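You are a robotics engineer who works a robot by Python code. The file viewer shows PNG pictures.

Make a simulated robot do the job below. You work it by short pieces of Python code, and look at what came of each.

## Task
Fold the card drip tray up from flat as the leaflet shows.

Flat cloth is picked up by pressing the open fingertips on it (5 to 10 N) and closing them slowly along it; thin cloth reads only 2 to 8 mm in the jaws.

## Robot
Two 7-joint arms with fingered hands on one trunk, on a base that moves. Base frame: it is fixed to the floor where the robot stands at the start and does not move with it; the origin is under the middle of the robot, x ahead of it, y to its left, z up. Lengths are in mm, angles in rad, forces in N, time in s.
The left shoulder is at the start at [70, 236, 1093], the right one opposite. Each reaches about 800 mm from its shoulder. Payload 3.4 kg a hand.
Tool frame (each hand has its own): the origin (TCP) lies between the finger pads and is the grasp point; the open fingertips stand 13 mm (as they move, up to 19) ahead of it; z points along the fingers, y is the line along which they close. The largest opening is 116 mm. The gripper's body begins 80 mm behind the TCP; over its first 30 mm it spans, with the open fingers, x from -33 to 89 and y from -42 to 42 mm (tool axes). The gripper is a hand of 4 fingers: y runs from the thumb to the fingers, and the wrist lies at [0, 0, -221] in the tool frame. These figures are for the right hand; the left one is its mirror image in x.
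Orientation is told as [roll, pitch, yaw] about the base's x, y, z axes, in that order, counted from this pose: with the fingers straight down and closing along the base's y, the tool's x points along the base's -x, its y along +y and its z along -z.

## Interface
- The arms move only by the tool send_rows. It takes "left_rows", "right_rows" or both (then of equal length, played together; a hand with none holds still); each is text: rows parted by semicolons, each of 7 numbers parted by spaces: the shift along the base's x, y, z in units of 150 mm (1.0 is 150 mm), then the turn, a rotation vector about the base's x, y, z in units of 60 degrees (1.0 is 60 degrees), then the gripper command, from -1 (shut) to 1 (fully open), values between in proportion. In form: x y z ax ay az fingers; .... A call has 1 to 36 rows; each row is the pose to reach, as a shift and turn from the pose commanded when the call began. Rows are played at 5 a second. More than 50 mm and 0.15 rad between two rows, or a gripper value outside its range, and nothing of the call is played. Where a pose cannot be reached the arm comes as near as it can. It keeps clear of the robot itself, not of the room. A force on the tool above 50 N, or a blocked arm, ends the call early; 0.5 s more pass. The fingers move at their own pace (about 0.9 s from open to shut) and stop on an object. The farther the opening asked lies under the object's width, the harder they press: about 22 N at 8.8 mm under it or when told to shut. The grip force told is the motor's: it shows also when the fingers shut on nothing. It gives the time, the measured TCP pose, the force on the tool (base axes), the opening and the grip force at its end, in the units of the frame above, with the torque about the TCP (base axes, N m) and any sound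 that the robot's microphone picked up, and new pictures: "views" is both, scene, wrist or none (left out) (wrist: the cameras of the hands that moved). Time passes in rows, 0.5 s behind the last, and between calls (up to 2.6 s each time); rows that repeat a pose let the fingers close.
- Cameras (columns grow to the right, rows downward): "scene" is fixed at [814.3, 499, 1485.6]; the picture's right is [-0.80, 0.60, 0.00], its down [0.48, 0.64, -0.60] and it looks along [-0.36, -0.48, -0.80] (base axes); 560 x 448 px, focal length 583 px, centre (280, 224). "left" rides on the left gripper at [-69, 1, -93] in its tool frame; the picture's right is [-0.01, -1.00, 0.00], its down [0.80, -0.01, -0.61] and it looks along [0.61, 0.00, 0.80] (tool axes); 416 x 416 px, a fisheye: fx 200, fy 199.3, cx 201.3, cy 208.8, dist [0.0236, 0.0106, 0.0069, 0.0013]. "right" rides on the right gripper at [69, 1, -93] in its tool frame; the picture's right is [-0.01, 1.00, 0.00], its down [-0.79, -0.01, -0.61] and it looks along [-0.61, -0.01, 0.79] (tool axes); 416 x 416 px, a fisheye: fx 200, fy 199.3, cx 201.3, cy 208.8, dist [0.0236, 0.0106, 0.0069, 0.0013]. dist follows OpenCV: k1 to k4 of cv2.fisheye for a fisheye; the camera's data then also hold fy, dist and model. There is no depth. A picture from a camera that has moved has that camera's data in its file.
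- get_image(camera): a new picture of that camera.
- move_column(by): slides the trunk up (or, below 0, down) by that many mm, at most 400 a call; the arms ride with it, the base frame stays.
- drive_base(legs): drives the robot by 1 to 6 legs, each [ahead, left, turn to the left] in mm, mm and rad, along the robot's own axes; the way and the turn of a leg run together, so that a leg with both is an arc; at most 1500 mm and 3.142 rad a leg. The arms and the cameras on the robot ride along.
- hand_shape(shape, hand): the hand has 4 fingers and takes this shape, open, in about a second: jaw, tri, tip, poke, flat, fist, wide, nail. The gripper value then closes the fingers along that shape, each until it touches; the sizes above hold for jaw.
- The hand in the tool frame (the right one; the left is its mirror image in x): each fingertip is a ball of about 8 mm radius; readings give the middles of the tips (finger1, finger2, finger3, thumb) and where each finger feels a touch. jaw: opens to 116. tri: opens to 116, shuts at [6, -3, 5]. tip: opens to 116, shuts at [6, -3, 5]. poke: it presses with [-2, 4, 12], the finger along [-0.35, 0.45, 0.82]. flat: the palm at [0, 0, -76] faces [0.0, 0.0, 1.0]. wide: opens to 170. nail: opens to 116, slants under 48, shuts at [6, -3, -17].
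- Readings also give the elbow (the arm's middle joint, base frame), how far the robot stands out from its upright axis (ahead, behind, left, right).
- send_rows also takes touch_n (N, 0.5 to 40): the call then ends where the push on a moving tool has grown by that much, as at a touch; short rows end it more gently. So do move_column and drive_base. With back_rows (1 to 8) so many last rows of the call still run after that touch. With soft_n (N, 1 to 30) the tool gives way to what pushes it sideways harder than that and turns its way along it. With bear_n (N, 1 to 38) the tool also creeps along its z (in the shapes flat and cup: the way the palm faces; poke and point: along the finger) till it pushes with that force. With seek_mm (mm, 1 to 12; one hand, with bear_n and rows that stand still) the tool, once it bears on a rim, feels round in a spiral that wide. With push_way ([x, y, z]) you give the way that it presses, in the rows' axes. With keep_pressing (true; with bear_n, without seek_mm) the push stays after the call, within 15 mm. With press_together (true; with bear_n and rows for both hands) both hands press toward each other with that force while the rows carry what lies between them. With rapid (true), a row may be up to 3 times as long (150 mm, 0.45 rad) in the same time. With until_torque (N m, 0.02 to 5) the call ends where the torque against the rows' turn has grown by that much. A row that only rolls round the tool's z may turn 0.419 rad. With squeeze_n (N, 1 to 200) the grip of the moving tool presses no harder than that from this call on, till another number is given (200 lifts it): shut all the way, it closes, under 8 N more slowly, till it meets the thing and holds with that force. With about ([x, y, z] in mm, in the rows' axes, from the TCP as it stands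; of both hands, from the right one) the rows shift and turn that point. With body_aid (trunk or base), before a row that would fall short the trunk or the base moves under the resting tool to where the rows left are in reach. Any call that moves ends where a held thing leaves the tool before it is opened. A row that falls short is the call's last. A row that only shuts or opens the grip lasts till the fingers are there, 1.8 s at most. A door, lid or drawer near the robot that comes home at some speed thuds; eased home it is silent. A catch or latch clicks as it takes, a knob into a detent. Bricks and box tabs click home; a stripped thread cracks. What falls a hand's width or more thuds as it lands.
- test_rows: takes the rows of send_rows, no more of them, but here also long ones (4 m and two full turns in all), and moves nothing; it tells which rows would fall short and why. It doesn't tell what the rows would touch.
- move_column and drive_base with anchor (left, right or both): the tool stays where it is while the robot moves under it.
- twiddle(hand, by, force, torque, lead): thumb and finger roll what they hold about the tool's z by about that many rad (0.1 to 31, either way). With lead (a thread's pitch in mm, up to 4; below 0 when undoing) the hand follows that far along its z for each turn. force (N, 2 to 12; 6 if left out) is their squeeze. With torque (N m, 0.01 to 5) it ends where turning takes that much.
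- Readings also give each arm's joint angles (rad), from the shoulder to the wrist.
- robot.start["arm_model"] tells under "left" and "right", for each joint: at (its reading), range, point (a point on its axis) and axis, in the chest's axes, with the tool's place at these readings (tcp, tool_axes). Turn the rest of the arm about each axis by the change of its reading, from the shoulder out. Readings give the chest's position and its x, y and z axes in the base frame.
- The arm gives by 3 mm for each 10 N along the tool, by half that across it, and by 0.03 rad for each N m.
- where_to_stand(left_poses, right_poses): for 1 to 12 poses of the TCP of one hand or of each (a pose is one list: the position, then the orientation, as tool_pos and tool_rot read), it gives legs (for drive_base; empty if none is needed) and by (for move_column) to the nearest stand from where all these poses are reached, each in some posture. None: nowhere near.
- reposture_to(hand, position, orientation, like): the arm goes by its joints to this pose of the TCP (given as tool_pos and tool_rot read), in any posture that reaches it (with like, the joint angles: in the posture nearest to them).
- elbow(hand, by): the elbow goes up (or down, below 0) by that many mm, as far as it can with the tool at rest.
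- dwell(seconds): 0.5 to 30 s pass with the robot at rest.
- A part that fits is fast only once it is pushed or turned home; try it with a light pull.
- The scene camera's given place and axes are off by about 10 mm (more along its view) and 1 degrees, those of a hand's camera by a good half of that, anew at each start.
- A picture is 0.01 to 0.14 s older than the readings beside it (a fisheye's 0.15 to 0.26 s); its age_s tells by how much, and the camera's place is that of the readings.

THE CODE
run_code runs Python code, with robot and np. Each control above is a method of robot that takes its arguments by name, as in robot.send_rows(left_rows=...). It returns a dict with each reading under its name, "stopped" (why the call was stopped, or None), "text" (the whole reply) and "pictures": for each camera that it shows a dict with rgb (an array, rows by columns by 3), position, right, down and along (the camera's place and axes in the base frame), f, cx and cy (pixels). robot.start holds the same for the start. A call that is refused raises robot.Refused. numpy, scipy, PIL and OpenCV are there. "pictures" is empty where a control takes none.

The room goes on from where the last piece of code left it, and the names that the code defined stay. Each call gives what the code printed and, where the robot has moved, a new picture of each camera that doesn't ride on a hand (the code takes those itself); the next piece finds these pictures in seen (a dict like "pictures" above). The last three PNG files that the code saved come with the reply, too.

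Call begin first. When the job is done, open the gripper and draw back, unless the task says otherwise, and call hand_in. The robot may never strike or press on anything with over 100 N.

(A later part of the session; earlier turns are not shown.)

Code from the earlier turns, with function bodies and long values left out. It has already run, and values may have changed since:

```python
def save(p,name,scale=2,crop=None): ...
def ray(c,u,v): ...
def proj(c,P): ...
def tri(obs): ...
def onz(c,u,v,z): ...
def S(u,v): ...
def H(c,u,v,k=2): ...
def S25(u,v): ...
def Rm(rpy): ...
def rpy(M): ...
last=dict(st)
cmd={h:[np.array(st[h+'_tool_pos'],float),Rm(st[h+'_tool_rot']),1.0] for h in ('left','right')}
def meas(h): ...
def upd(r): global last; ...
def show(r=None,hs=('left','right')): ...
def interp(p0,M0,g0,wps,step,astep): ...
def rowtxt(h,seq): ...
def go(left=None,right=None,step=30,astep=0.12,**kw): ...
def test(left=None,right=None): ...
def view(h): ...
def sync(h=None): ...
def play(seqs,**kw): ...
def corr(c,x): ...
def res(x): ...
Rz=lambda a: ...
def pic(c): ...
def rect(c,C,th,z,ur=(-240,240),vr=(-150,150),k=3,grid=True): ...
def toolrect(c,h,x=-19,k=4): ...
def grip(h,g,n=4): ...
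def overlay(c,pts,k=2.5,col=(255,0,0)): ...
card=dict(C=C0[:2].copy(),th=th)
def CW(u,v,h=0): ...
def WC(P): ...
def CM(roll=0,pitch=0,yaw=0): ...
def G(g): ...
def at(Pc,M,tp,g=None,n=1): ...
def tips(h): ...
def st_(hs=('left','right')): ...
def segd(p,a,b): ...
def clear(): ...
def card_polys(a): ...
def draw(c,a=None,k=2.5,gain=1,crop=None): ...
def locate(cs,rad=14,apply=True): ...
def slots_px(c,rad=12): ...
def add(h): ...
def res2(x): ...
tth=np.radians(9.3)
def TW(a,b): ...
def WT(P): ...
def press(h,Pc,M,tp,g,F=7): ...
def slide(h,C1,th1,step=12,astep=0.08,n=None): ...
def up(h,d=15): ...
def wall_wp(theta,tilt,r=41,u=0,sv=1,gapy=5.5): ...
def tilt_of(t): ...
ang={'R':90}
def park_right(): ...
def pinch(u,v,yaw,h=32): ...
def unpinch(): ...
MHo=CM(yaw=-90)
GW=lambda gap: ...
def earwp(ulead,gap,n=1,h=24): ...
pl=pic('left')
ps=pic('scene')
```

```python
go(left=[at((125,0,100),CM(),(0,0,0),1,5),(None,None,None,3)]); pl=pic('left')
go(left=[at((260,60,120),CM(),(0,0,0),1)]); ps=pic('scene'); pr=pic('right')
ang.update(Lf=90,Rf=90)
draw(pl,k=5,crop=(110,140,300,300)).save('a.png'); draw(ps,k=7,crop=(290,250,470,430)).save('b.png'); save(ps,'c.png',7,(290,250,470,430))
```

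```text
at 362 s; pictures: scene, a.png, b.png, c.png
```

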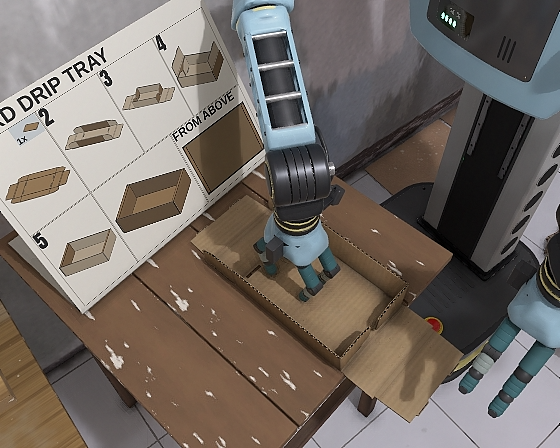

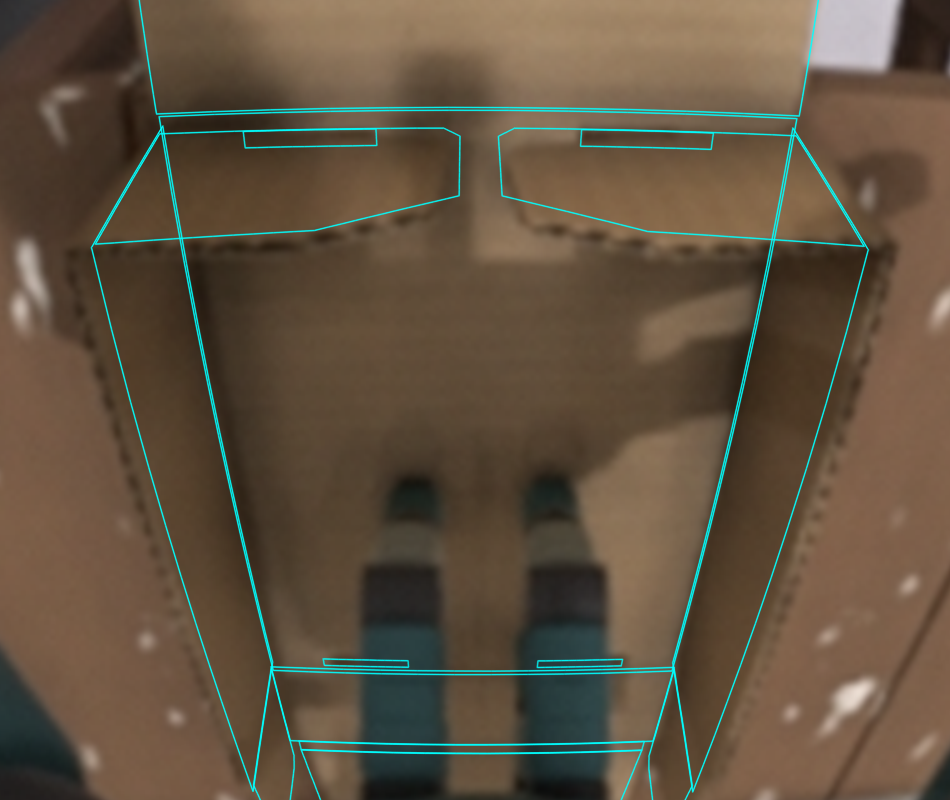

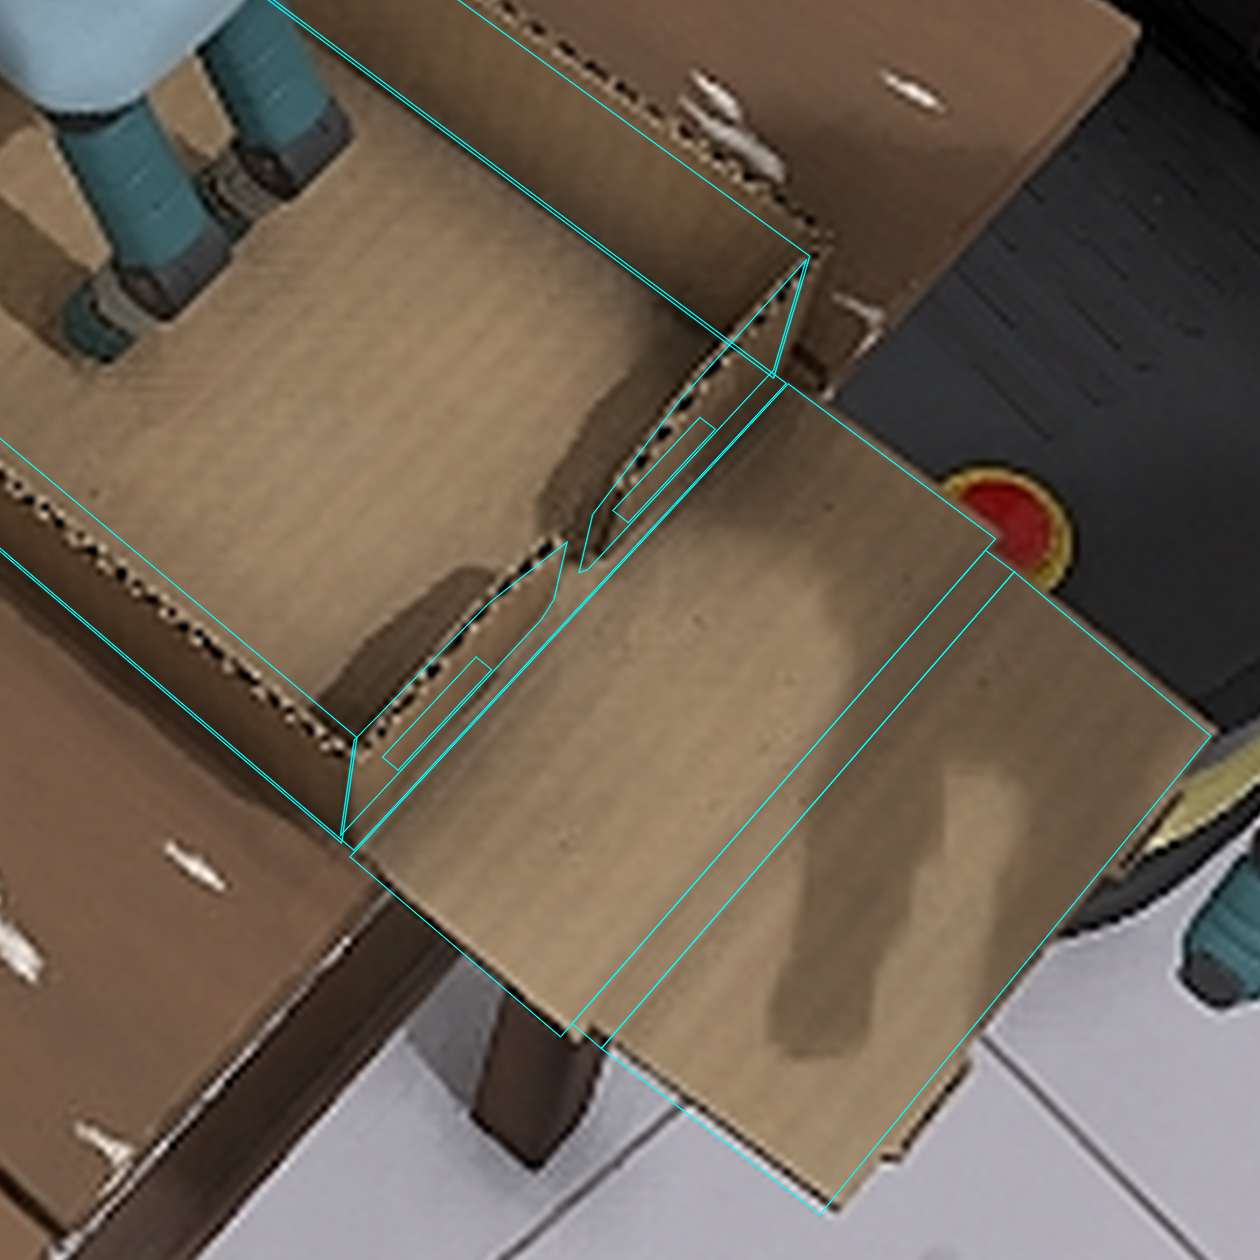

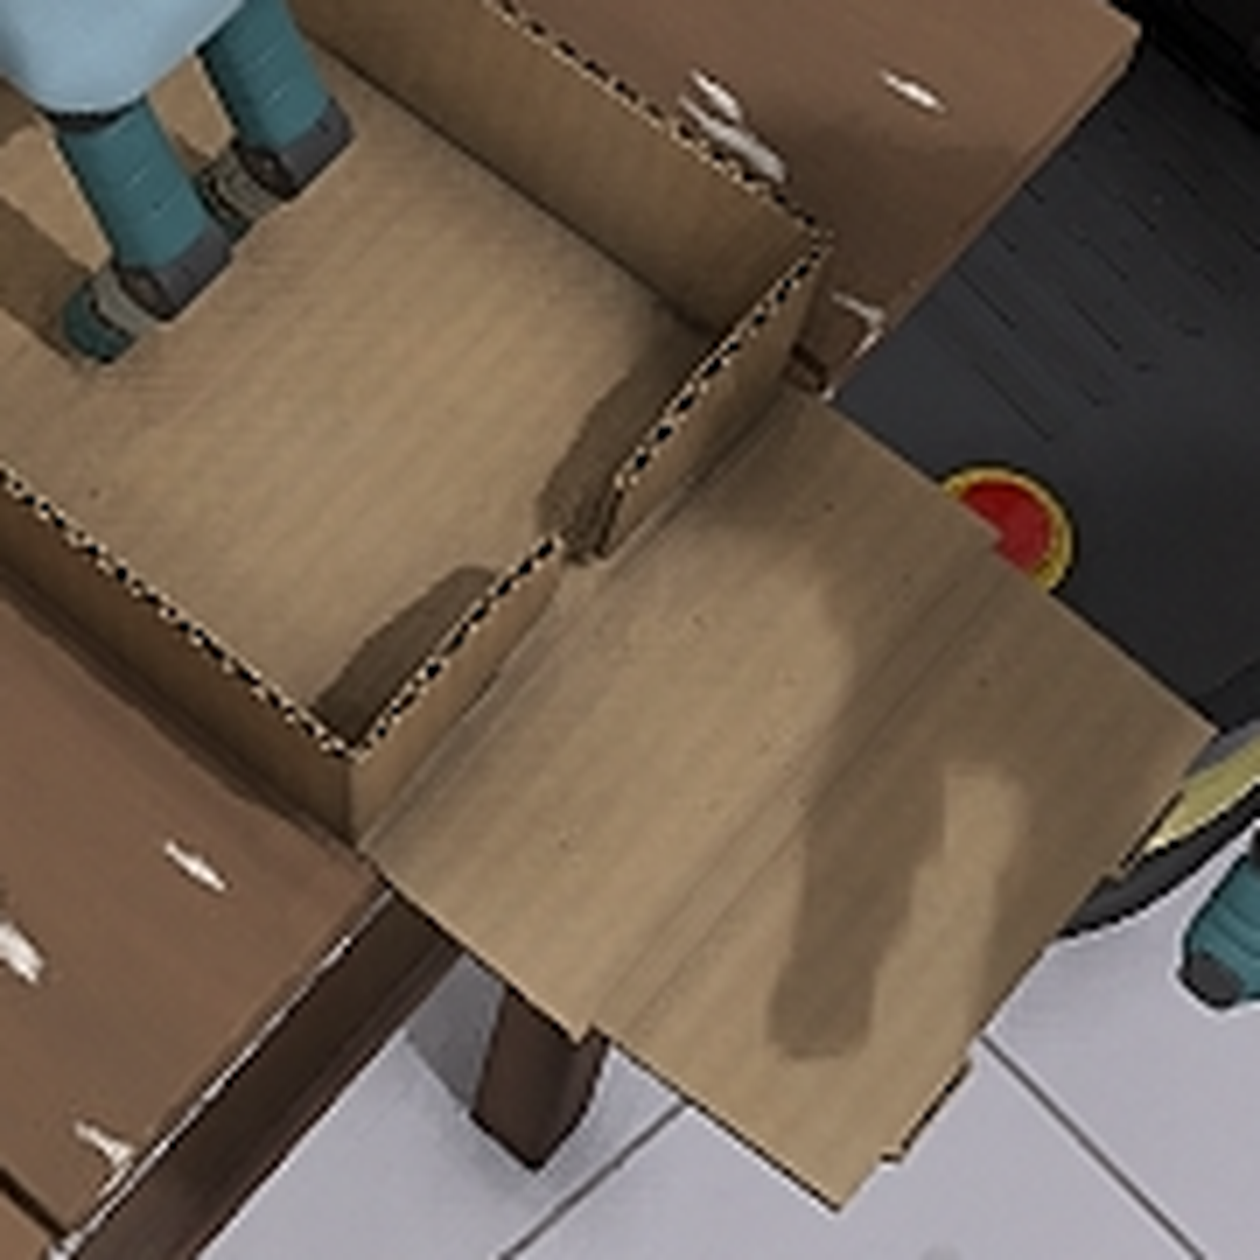

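```python
def relabel():
    global ang
    card['th']-=np.pi
    m={'L':'R','R':'L','Lf':'Rn','Rn':'Lf','Ln':'Rf','Rf':'Ln','f1':'n1','f2':'n2','f3':'n3','n1':'f1','n2':'f2','n3':'f3'}
    ang={m[k]:v for k,v in ang.items()}
def half_turn(vw=-72,hh=100):
    up('right',110); park_right()
    go(left=[at((150,-20,170),CM(yaw=-60),(0,0,5),G(30)),at((60,-60,160),CM(yaw=-130),(0,0,5),G(30)),at((0,vw,130),CM(yaw=-180),(0,0,5),G(30))])
    pinch(0,vw,-180); up('left',3)
    t0=card['th']
    slide('left',TW(200,-100),t0+np.radians(60),astep=0.06)
    slide('left',TW(200,-100),t0+np.radians(120),astep=0.06); st_(['left'])
    slide('left',TW(195,-108),tth+1.5*np.pi,astep=0.06); st_(['left'])
    up('left',-3); unpinch(); relabel()
upd(robot.hand_shape(shape='jaw',hand='left')); cmd['left'][2]=1
ang.update(L=87,R=87,Rf=94)
half_turn()
go(left=[at((100,30,170),CM(),(0,0,5),1),at((200,0,130),CM(),(0,0,5),1)])
ps=pic('scene'); pl=pic('left'); locate([ps,pl]); draw(ps).save('a.png'); print(WT(card['C']))
```

```text
clear 201 [315.2, -261.5, 1174.0]
left tcp [  0.  -71.9  37.5] F [ 1.1  0.3 -0.5] gap 0.0 tips [[-18.4, -79.0, 33.6], [18.7, -79.5, 33.1], [19.1, -65.4, 33.2], [-18.1, -65.9, 33.6]] touch [[-19.0, -74.0, 34.0], [18.0, -74.0, 33.0], [19.0, -70.0, 32.0], [-18.0, -70.0, 32.0]] elbow [375.6, 417.2, 990.7]
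t 378.5 []
left tcp [  0.9 -72.7  38.8] F [-0.4  0.7 -0.5] gap 0.0 tips [[-18.0, -80.2, 34.4], [19.6, -80.3, 34.6], [19.8, -67.0, 35.5], [-18.1, -66.2, 34.6]] touch [[-19.0, -75.0, 35.0], [20.0, -75.0, 35.0], [19.0, -71.0, 34.0], [-18.0, -72.0, 35.0]] elbow [319.7, 516.1, 971.0]
t 387.9 []
left tcp [  0.5 -72.6  40.2] F [0.1 0.1 0. ] gap 0.0 tips [[-18.4, -80.1, 35.8], [19.2, -80.1, 35.9], [19.4, -66.8, 36.8], [-16.6, -66.6, 35.4]] touch [[-19.0, -74.0, 35.0], [19.0, -75.0, 36.0], [20.0, -71.0, 37.0], [-18.0, -72.0, 35.0]] elbow [345.6, 464.0, 950.1]
t 392.0 []
locate n 6 shift [-1.   3.2] turn -0.36 res 1.5
[519.3 189. ] 98.94
[ 191.79566533 -108.99935233]
at 399 s; pictures: scene, a.png
```

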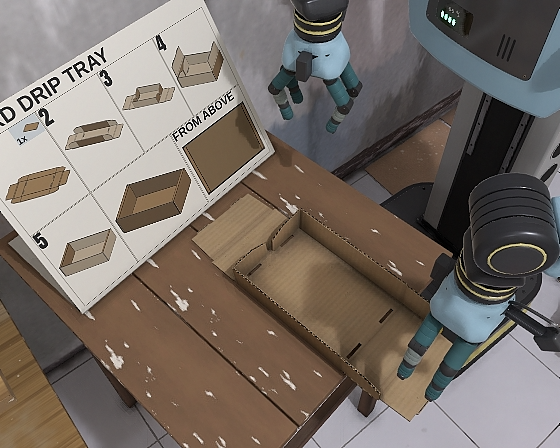

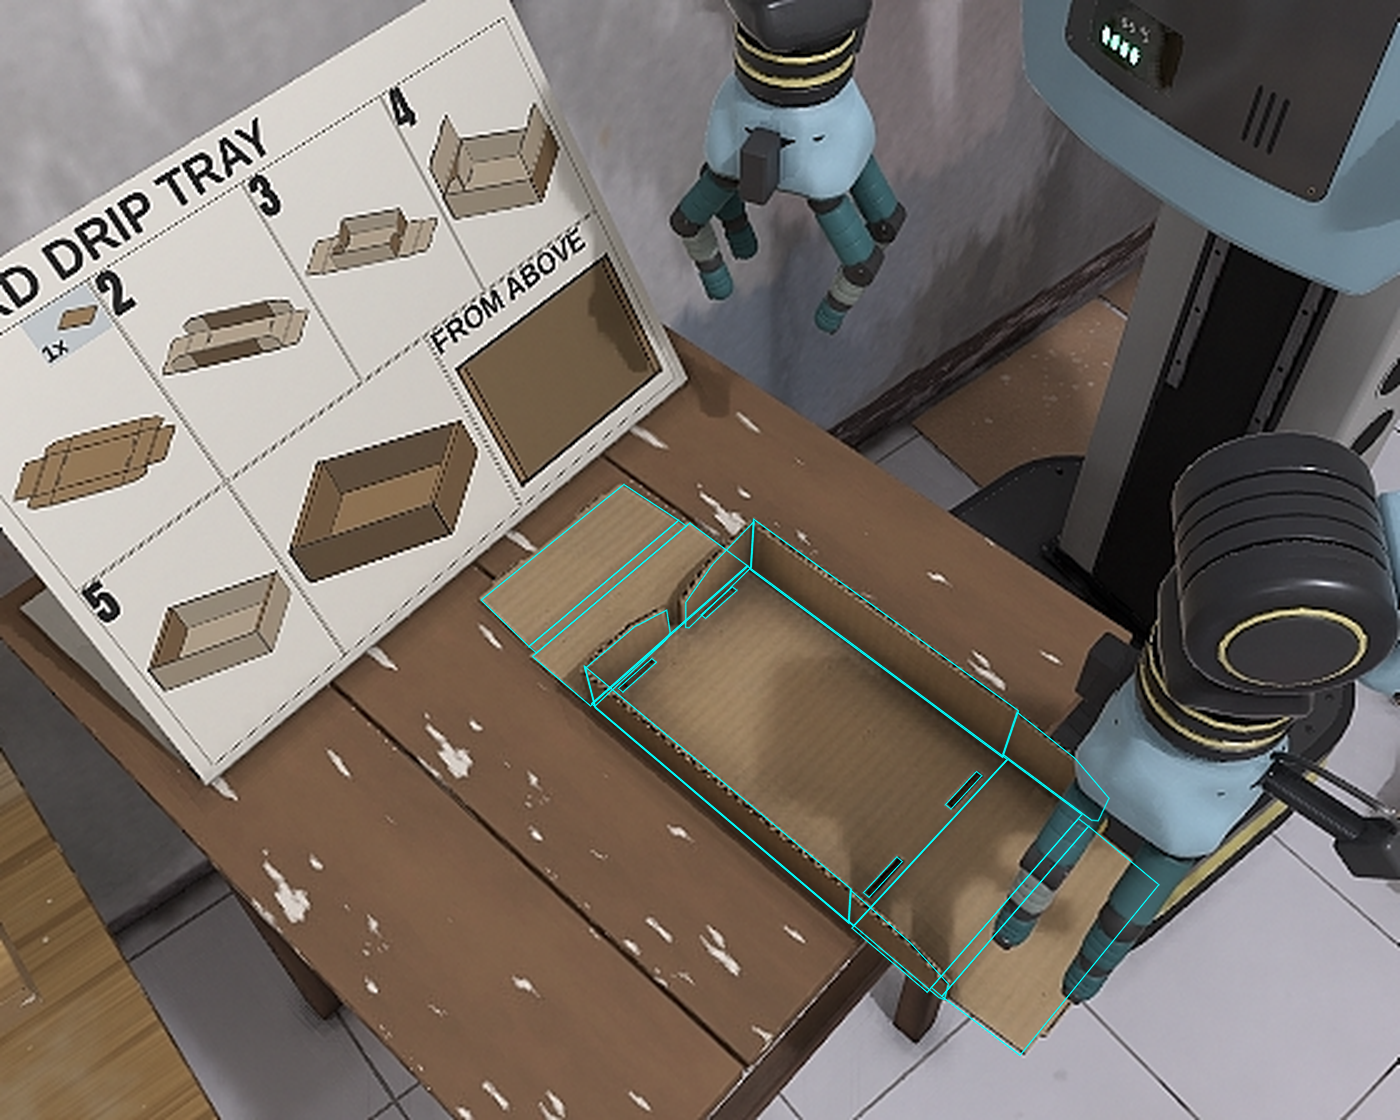

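```python
def hold(u,F=14,gap=50):
    M=CM(yaw=-90)
    go(right=[at((u-15,30,140),M,(0,0,5),G(gap))]); c1=clear()
    go(right=[at((u,0,80),M,(0,0,5),G(gap))]); c2=clear()
    press('right',(u,0),M,(0,0,5),G(gap),F); st_(['right']); print('clear',c1,c2,clear())
hold(-36)
upd(robot.hand_shape(shape='wide',hand='left')); cmd['left'][2]=1
go(left=[at((165,0,70),CM(),(0,0,-12),1),(None,None,None,3)])
locate([pic('scene'),pic('left')],rad=8)
go(left=[earwp(147,170,3)],step=12)
go(left=[earwp(147,150,2),earwp(148,130,3),earwp(148,110,3),earwp(146,90,3),earwp(141,70,3),(None,None,None,5)],squeeze_n=15); st_(['left'])
go(left=[earwp(133,52,3),earwp(126,44,2),earwp(110,44,4),(None,None,None,3)]); st_()
go(left=[earwp(98,44,4),earwp(89,44,4),(None,None,None,6)]); st_()
go(left=[earwp(140,44,8),earwp(140,44,3,h=80)])
go(left=[at((125,0,100),CM(),(0,0,0),1,5),(None,None,None,3)]); pl=pic('left')
go(left=[at((260,60,120),CM(),(0,0,0),1)]); ps=pic('scene')
ang.update(Lf=90,Rf=90)
draw(pl,k=5,crop=(110,140,300,300)).save('a.png'); draw(ps,k=7,crop=(290,250,470,430)).save('b.png')
```

```text
pressed h 2.6 F 14.7
right tcp [-36.6  -1.7  13.2] F [-0.4  1.7 14.7] gap 50.4 tips [[-3.6, 18.2, 8.4], [-3.2, -20.8, 8.1], [-69.3, -21.9, 8.5], [-69.7, 17.4, 8.0]] touch [None, [-1.0, -20.0, 1.0], [-72.0, -19.0, 0.0], [-73.0, 17.0, 1.0]] elbow [383.4, -93.6, 1074.5]
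t 407.4 []
clear 198 180 162
locate n 4 shift [-0.1  0.7] turn 0.2 res 1.3
[518.7 188.8] 99.13
left tcp [160.   -0.3  24.7] F [ 0.7 -0.2 -0.6] gap 69.2 tips [[179.8, 42.4, 20.4], [141.1, 42.8, 19.9], [140.6, -42.5, 19.3], [179.3, -43.3, 20.9]] touch [None, [137.0, 38.0, 21.0], [137.0, -38.0, 19.0], None] elbow [275.4, 557.9, 993.4]
t 420.7 []
left tcp [129.5   0.4  23.9] F [ 2.5 -0.  -0.1] gap 44.0 tips [[148.6, 30.5, 19.1], [110.1, 31.0, 20.0], [109.7, -29.5, 19.7], [148.2, -30.4, 18.9]] touch [None, [103.0, 39.0, 42.0], [103.0, -40.0, 41.0], None] elbow [291.8, 542.9, 988.5]
right tcp [-36.2  -2.4  14. ] F [ 1.   1.2 12.9] gap 50.4 tips [[-3.4, 16.5, 9.3], [-3.2, -21.6, 9.8], [-70.1, -21.8, 8.4], [-68.8, 16.9, 8.8]] touch [[0.0, 16.0, 0.0], None, [-72.0, -20.0, 1.0], [-72.0, 16.0, 0.0]] elbow [386.2, -94.0, 1074.2]
t 423.8 []
left tcp [106.9   1.7  25.1] F [1.5 0.7 0.9] gap 44.0 tips [[126.1, 31.8, 20.2], [87.4, 31.6, 19.7], [88.7, -28.0, 20.7], [125.6, -29.1, 20.1]] touch [None, [83.0, 50.0, 46.0], [82.0, -47.0, 47.0], None] elbow [305.6, 531.2, 986.6]
right tcp [-36.3  -2.5  12.8] F [-0.  -0.2 14. ] gap 49.7 tips [[-3.6, 16.5, 8.1], [-2.6, -21.6, 7.6], [-69.2, -21.4, 8.1], [-69.0, 16.8, 7.6]] touch [[0.0, 17.0, -1.0], [-0.0, -20.0, -2.0], None, [-72.0, 15.0, -1.0]] elbow [386.2, -94.0, 1074.2]
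t 427.0 []
at 433 s; pictures: scene, a.png, b.png
```

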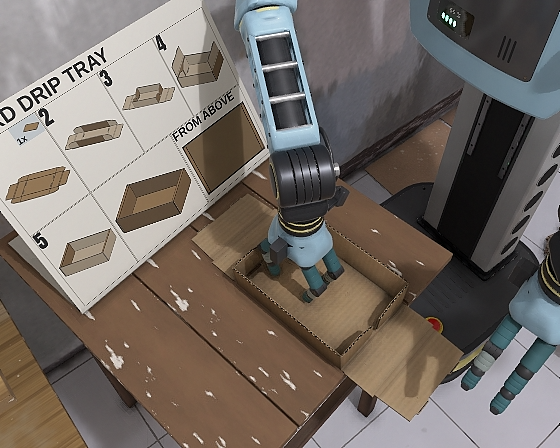

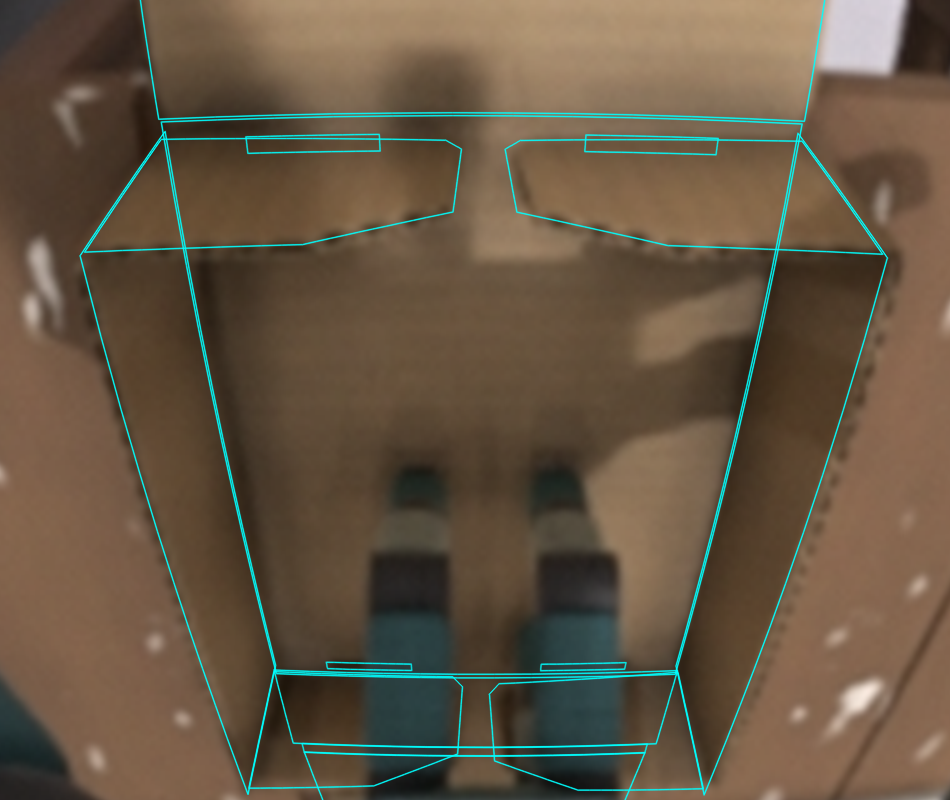

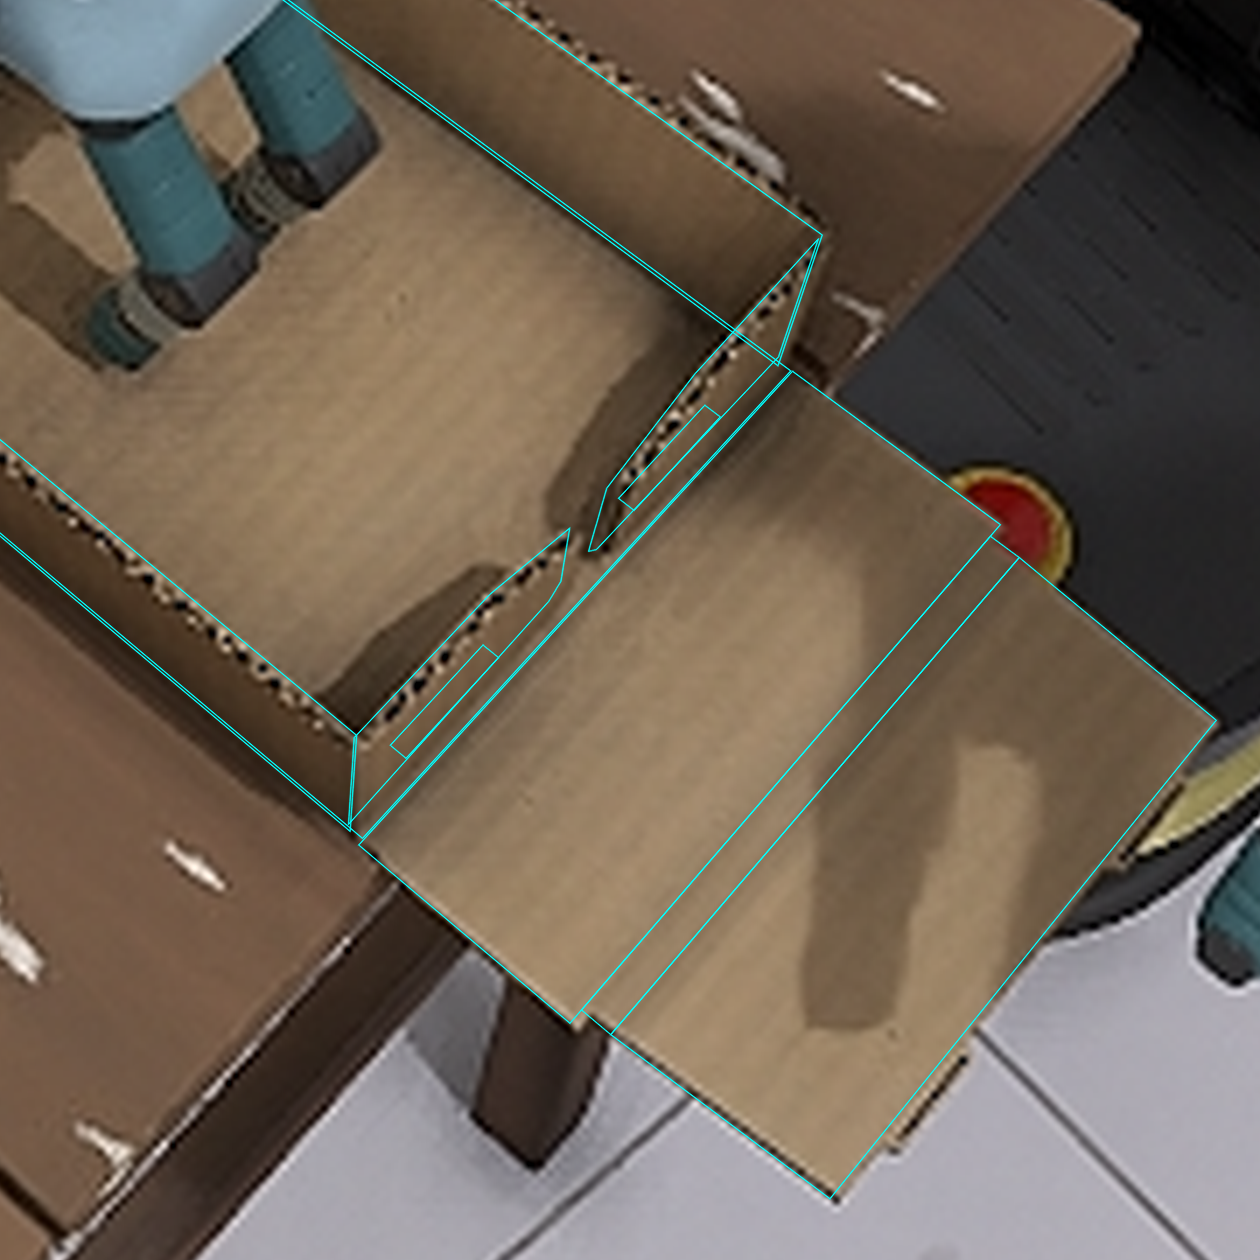

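```python
upd(robot.hand_shape(shape='jaw',hand='left')); cmd['left'][2]=1
def ME(tilt): return Rz(card['th']-np.pi/2)@Rm([-np.radians(tilt),0,0])
def end_wp(theta,tilt,r=42,gapy=5.5):
    t=np.radians(theta); upv=np.array([np.cos(t),0,np.sin(t)]); n=np.array([-np.sin(t),0,np.cos(t)])
    M=ME(tilt); Mc=Rz(-card['th'])@M
    w=np.tanh(3*(Mc[:,1]@n)); tp=np.array([0,gapy*w,5]); extra=gapy*(abs(Mc[:,1]@n)-w*(Mc[:,1]@n))
    return at(np.array([103,0,0])+upv*r-n*(11+extra),M,tp,G(2))
etilt=lambda t: float(np.interp(t,[-30,0,45,90],[98,98,88,75]))
appr=[at((280,0,90),ME(30),(0,0,5),G(2)),at((290,0,0),ME(80),(0,0,5),G(2)),at((270,0,-60),ME(98),(0,0,5),G(2)),at((143,0,-60),ME(98),(0,0,5),G(2))]
print(test(left=appr+[end_wp(t,etilt(t)) for t in (-30,0,45,90)]))
go(left=appr); st_(['left'])
for t in [-30,0,20,40,60,75,85]:
    go(left=[end_wp(t,etilt(t)),(None,None,None,2)],step=5); print(t,end=' '); st_(['left'])
ang['f1']=85; draw(pic('left')).save('a.png'); draw(pic('scene'),k=7,crop=(290,250,470,430)).save('b.png')
```

```text
left hand would fall short: row 7, 8 (row 7: the arm is stretched; short by 35.0 mm and 0.192 rad; another posture of the arm reaches the last pose; with body_aid the robot looks for a place from which the rows are in reach)
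left fingertips at the last pose, as now bent (base frame): [[516.0, 323.0, 696.0], [478.0, 317.0, 696.0], [484.0, 283.0, 825.0], [521.0, 289.0, 825.0]]
SHORT ['left hand out of reach, approached as far as the arm can: row 24 (row 24: the arm is stretched; short by 14.0 mm and 0.07 rad)']
left tcp [285.2  -1.3 -27.7] F [-0.4 -0.3  0.3] gap 0.2 tips [[280.7, -20.2, -34.1], [282.2, 17.2, -33.5], [280.3, 17.8, -23.8], [281.5, -19.6, -24.1]] touch None elbow [260.6, 515.1, 888.0]
t 439.7 []
-30 left tcp [136.1   2.6 -35.7] F [ 0.4 -0.5 -1.5] gap 0.2 tips [[130.4, -16.2, -41.2], [132.2, 21.2, -40.9], [131.9, 21.7, -31.0], [132.9, -15.7, -31.5]] touch None elbow [251.6, 518.6, 877.4]
t 446.5 []
0 left tcp [147.6   2.1 -16.9] F [-0.7 -0.9 -0.3] gap 0.2 tips [[142.0, -16.8, -22.4], [143.7, 20.6, -22.1], [143.5, 21.2, -12.2], [144.4, -16.2, -12.7]] touch [None, None, [183.0, 21.0, 21.0], [182.0, -17.0, 20.0]] elbow [248.5, 533.5, 892.4]
t 448.5 []
20 left tcp [149.4   1.7  -0.4] F [ 0.4 -0.1 -2. ] gap 0.2 tips [[144.2, -17.2, -6.3], [145.9, 20.2, -5.9], [144.9, 20.8, 3.9], [145.9, -16.6, 3.5]] touch [None, None, [156.0, 20.0, 22.0], [182.0, -17.0, 41.0]] elbow [231.8, 554.3, 918.2]
t 449.9 []
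40 left tcp [146.9   0.4  15. ] F [ 1.1  0.5 -1.7] gap 0.2 tips [[142.2, -18.5, 8.8], [143.8, 18.9, 9.2], [143.0, 19.4, 19.5], [143.1, -17.9, 18.7]] touch [None, None, [152.0, 19.0, 37.0], None] elbow [226.9, 574.1, 934.3]
t 451.5 []
60 left tcp [137.1   2.9  27.4] F [ 1.9  0.1 -2.4] gap 0.2 tips [[133.1, -16.0, 20.7], [134.6, 21.4, 21.4], [132.8, 21.9, 31.6], [133.0, -15.4, 30.6]] touch None elbow [216.2, 582.4, 953.0]
t 452.7 []
75 left tcp [130.3   3.   34.8] F [ 2.   0.1 -1.6] gap 0.2 tips [[126.7, -15.9, 27.8], [128.2, 21.5, 28.6], [125.7, 22.0, 38.7], [125.9, -15.3, 37.7]] touch None elbow [212.7, 585.3, 968.5]
t 453.8 []
85 left tcp [124.2   0.8  39.9] F [ 2.5  0.6 -1.7] gap 0.2 tips [[121.0, -18.1, 32.7], [122.5, 19.3, 33.6], [119.5, 19.8, 43.5], [119.7, -17.5, 42.6]] touch None elbow [210.4, 589.1, 971.3]
t 454.7 []
at 455 s; pictures: scene, a.png, b.png
```

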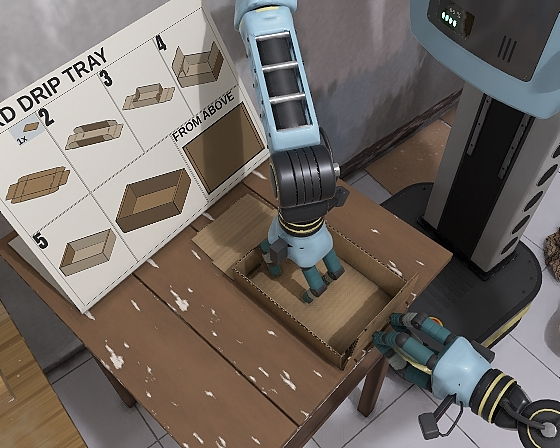

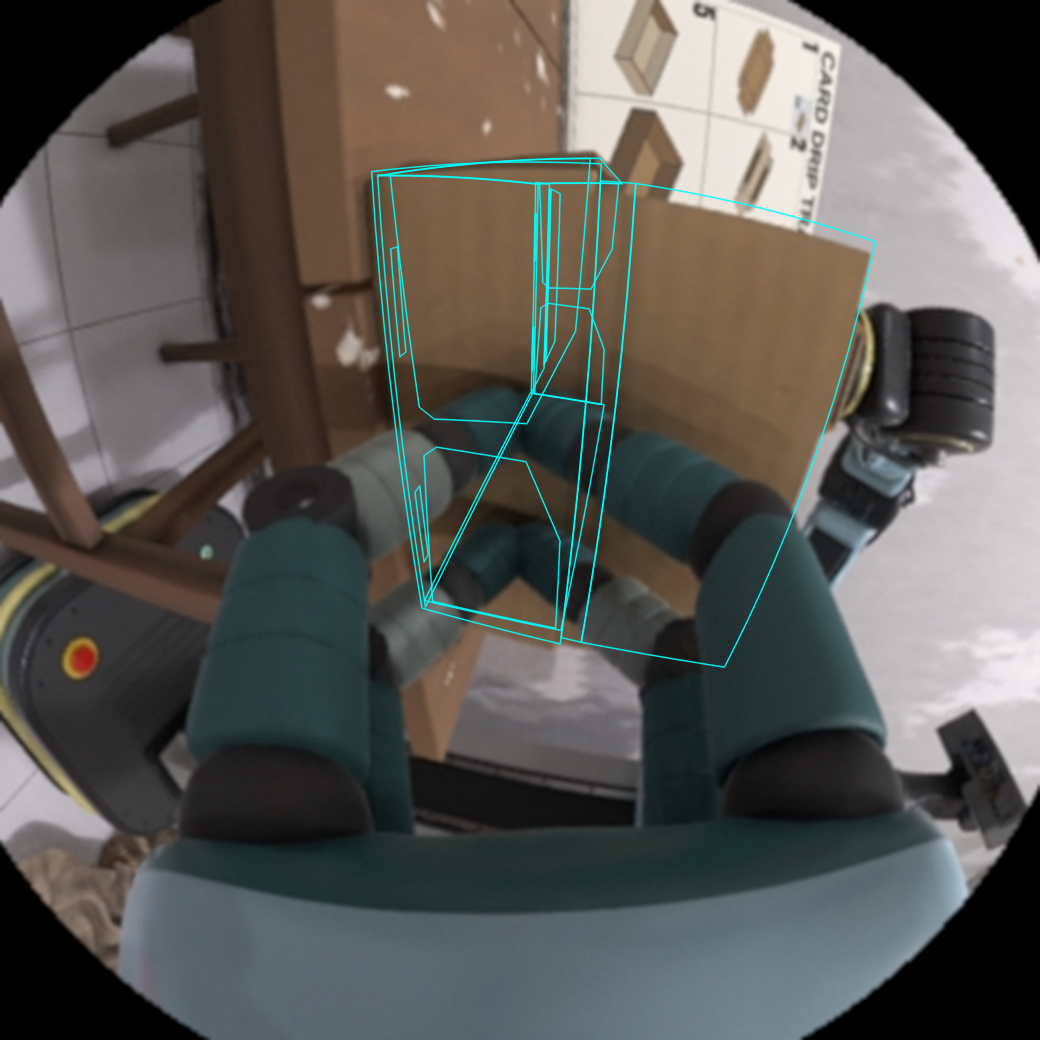

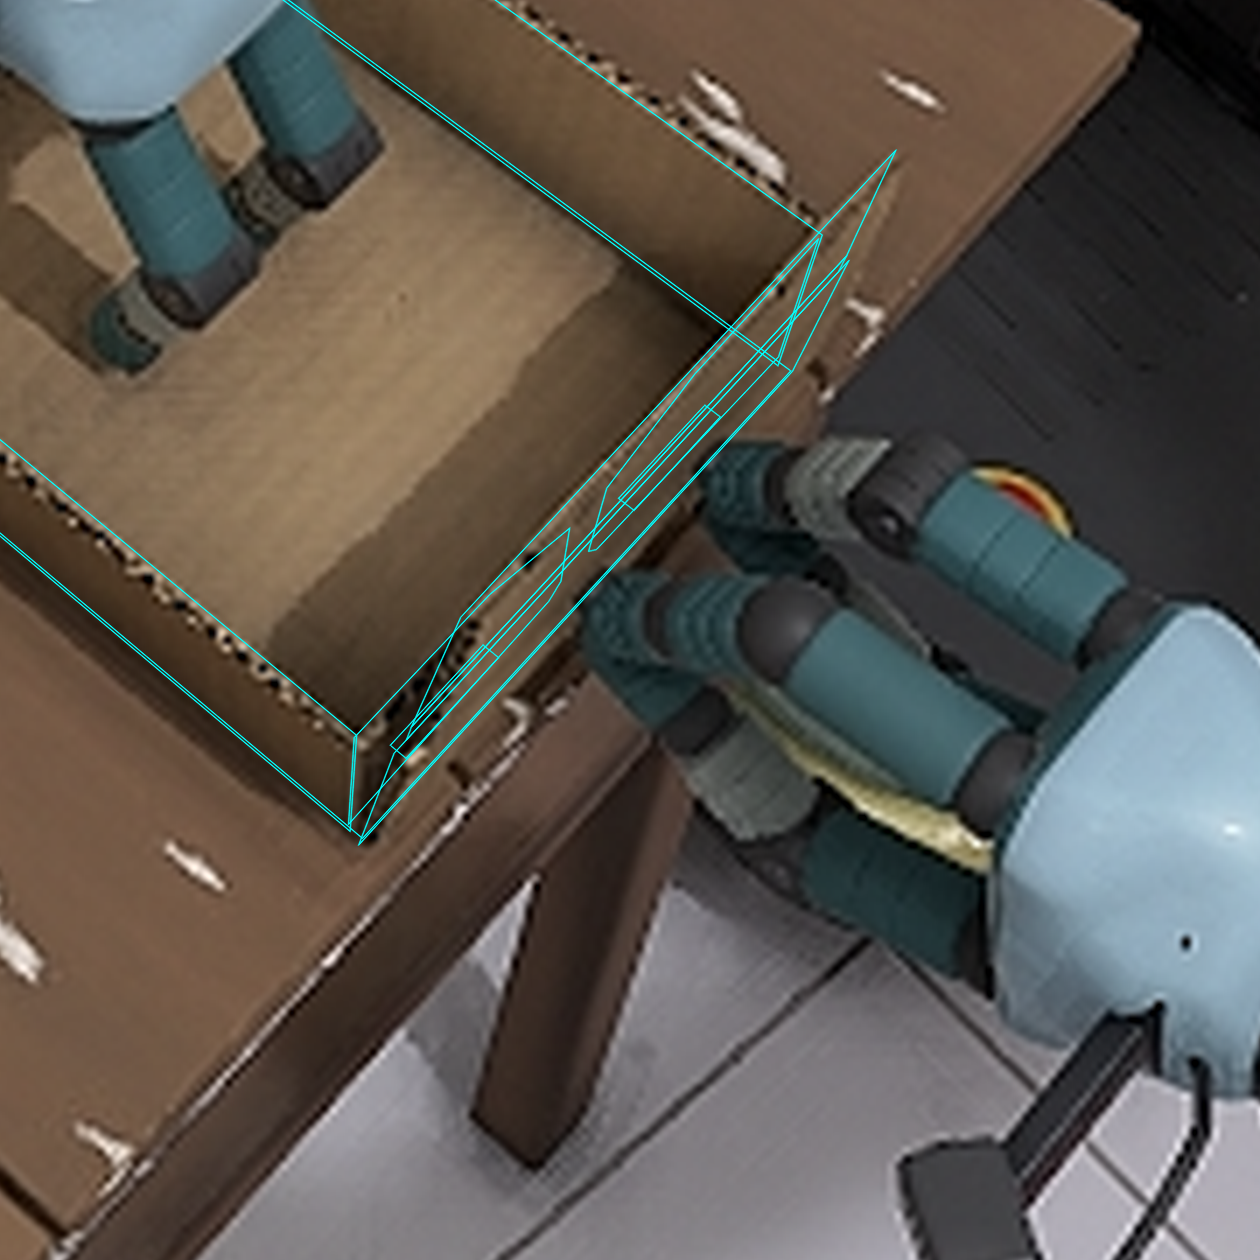

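```python
_go=go
def go(left=None,right=None,**kw):
    r=_go(left=left,right=right,**kw)
    if (r['stopped'] and 'touch_n' not in kw) or 'short by' in r['text']: raise RuntimeError('move ended early')
    snd=[l for l in r['text'].split('\n') if any(w in l.lower() for w in ('sound','click','heard','micro','thud','crack'))]
    if snd: print('SOUND',snd)
    return r
for t in [89,92,95,98,101,104]:
    go(left=[end_wp(t,75),(None,None,None,3)],step=5); print(t,end=' '); st_(['left'])
    if (Rz(-card['th'])@last['left_contact_force'])[0]>5.5: break
ang['f1']=t; draw(pic('left')).save('a.png'); draw(pic('scene'),k=7,crop=(290,250,470,430)).save('b.png')
```

```text
89 left tcp [120.1   1.6  41. ] F [ 0.7 -1.2 -1.5] gap 0.2 tips [[117.0, -17.3, 33.8], [118.5, 20.1, 34.6], [115.3, 20.6, 44.4], [115.5, -16.7, 43.6]] touch None elbow [211.2, 591.0, 976.8]
t 455.8 []
92 left tcp [118.9   2.3  42.1] F [ 2.1 -0.1 -0.7] gap 0.2 tips [[115.8, -16.6, 34.9], [117.3, 20.8, 35.7], [114.1, 21.3, 45.5], [114.3, -16.0, 44.7]] touch None elbow [207.6, 588.2, 974.3]
t 456.9 []
95 left tcp [116.6   0.9  43.6] F [ 3.4  0.5 -0.9] gap 0.2 tips [[113.5, -18.0, 36.4], [115.0, 19.4, 37.3], [111.8, 19.9, 47.1], [112.0, -17.4, 46.2]] touch None elbow [209.6, 586.8, 975.2]
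t 458.3 []
98 left tcp [115.7  -0.5  43.9] F [ 6.5 -0.9 -1.9] gap 0.2 tips [[112.7, -19.4, 36.7], [114.1, 18.0, 37.6], [110.9, 18.5, 47.4], [111.2, -18.8, 46.5]] touch None elbow [210.6, 589.7, 974.7]
t 459.8 []
at 460 s; pictures: scene, a.png, b.png
```

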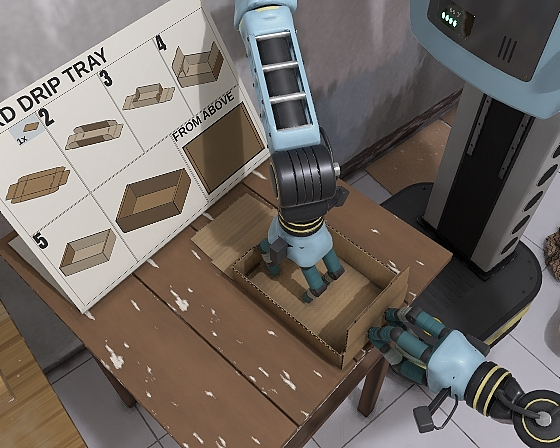

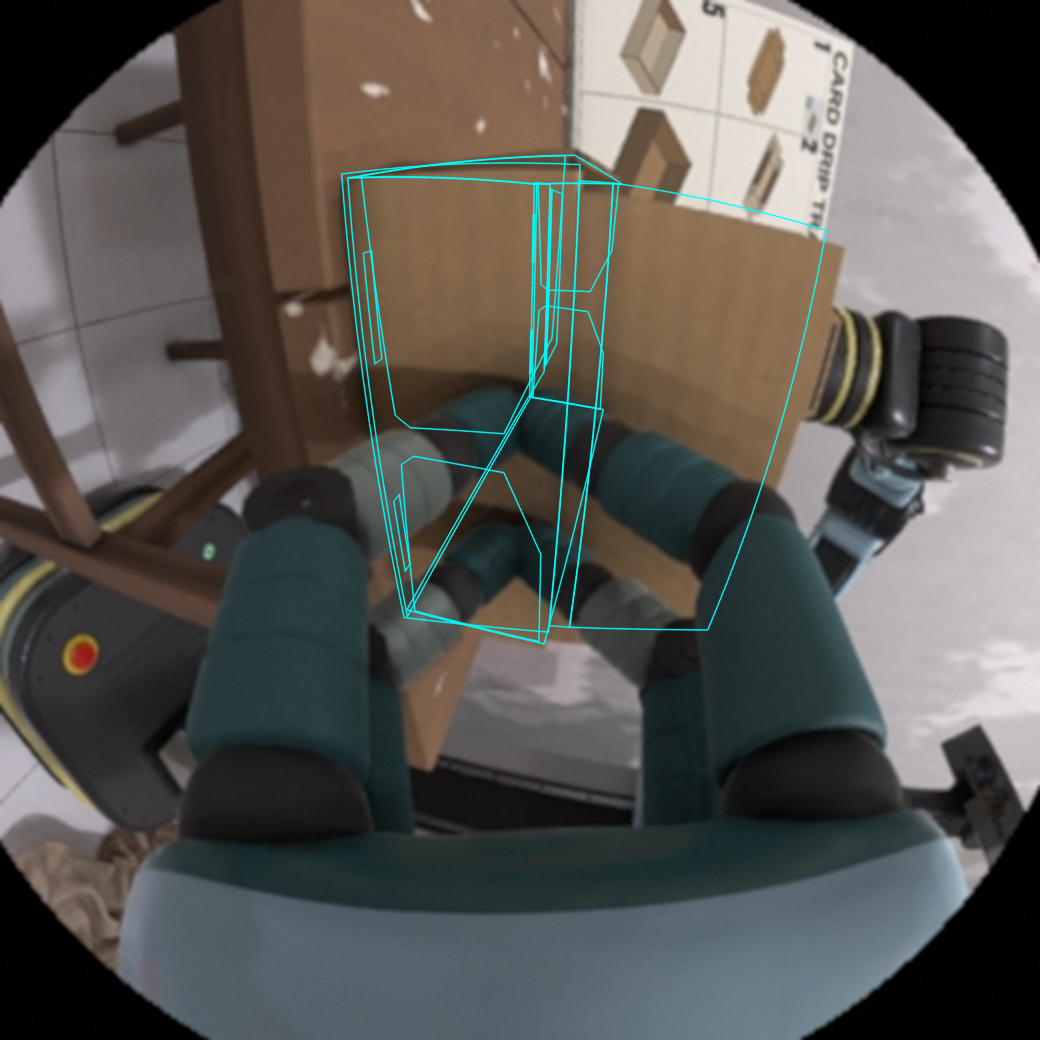

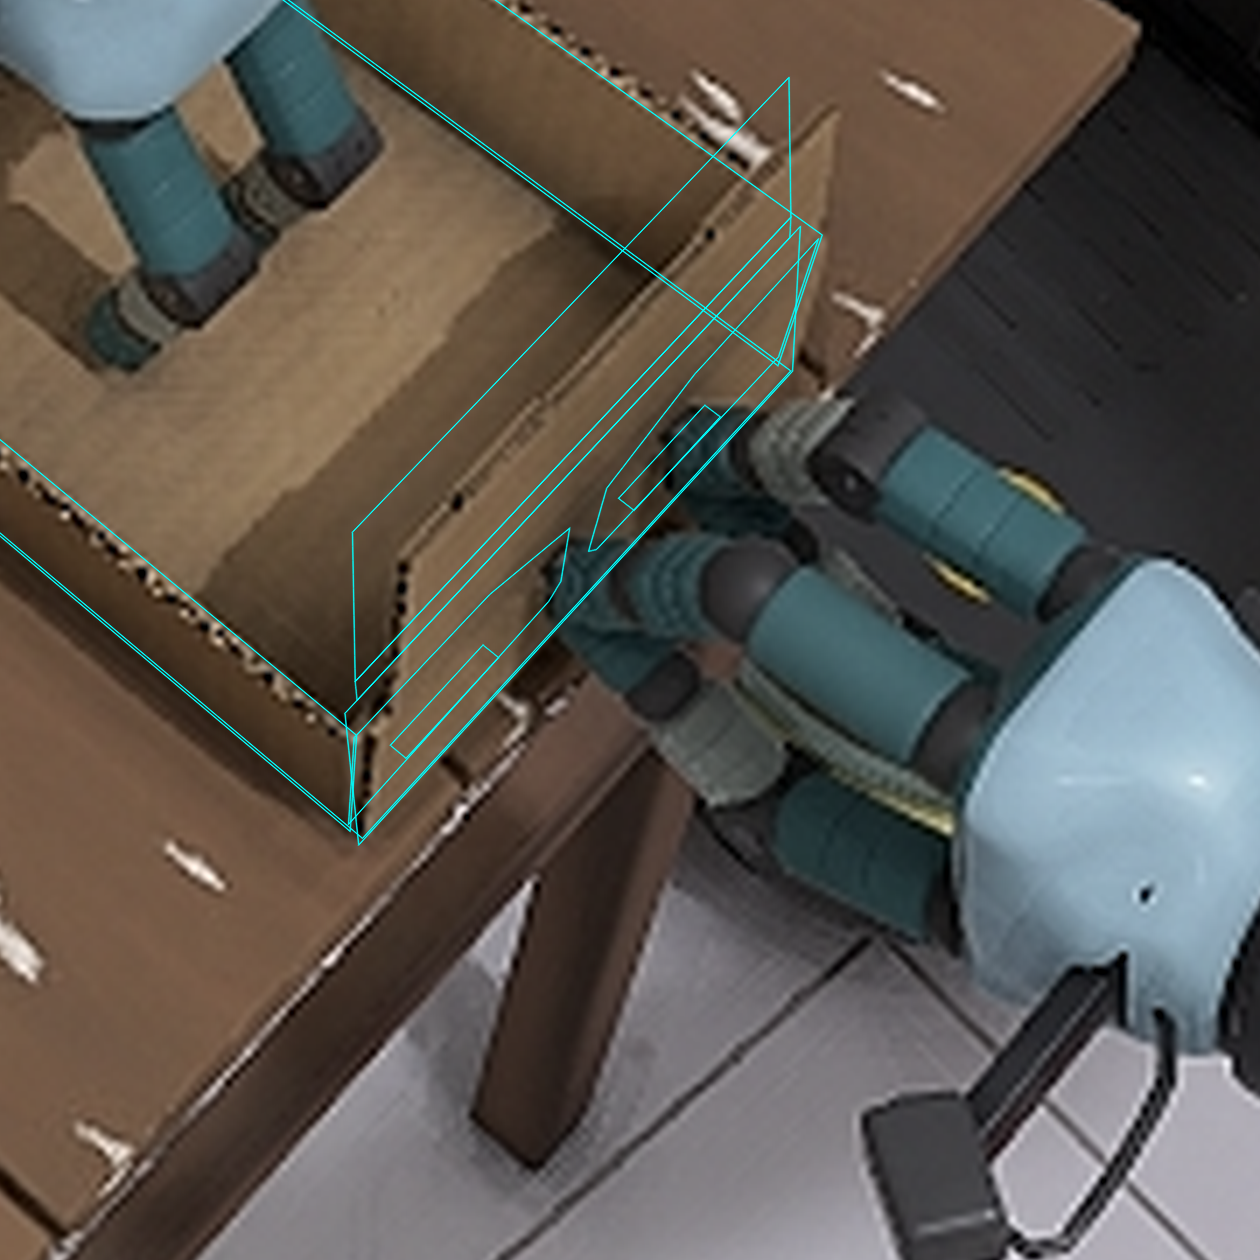

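```python
go(left=[end_wp(95,75),(None,None,None,5)])
go(left=[end_wp(t,etilt(t)) for t in (75,60,45)]+[at((200,0,20),ME(85),(0,0,5),G(2)),at((240,0,60),ME(60),(0,0,5),G(2))],step=10)
ang['f1']=52; draw(pic('scene'),k=7,crop=(290,250,470,430)).save('a.png')
go(left=[at((260,0,170),ME(10),(0,0,5),G(30))])
half_turn()
go(left=[at((100,30,170),CM(yaw=-30),(0,0,5),1),at((200,0,130),CM(yaw=-60),(0,0,5),1)])
ps=pic('scene'); pl=pic('left'); locate([ps,pl]); draw(ps).save('b.png'); print(WT(card['C']))
```

```text
clear 206 [315.2, -259.9, 1181.7]
left tcp [ -1.3 -70.1  37.3] F [-0.3 -0.1 -0.1] gap 7.6 tips [[-20.5, -76.7, 35.3], [17.9, -77.0, 35.2], [17.6, -63.2, 35.2], [-20.4, -62.0, 34.9]] touch [[-20.0, -72.0, 34.0], [18.0, -71.0, 36.0], [16.0, -68.0, 35.0], [-21.0, -68.0, 35.0]] elbow [377.9, 416.2, 991.0]
t 482.8 []
left tcp [  1.  -72.3  39.4] F [ 0.5 -0.2  0.3] gap 7.5 tips [[-18.4, -78.6, 36.9], [19.8, -79.9, 37.0], [19.5, -65.4, 38.2], [-18.1, -64.2, 37.0]] touch [[-16.0, -73.0, 36.0], [20.0, -74.0, 38.0], [19.0, -71.0, 37.0], [-18.0, -70.0, 36.0]] elbow [319.2, 513.0, 975.7]
t 491.8 []
left tcp [  0.8 -75.4  40.8] F [ 0.8 -0.2 -0.1] gap 6.8 tips [[-18.5, -81.6, 38.3], [19.7, -82.9, 38.4], [19.4, -68.4, 39.6], [-18.2, -67.2, 38.4]] touch [[-17.0, -76.0, 37.0], [20.0, -77.0, 39.0], [20.0, -75.0, 38.0], [-18.0, -73.0, 38.0]] elbow [343.5, 461.9, 951.6]
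t 495.9 []
locate n 2 shift [-3.8  5.8] turn -1.58 res 0.2
[517.2 185.8] 97.72
[ 189.16657177 -111.78677331]
at 503 s; pictures: scene, a.png, b.png
```

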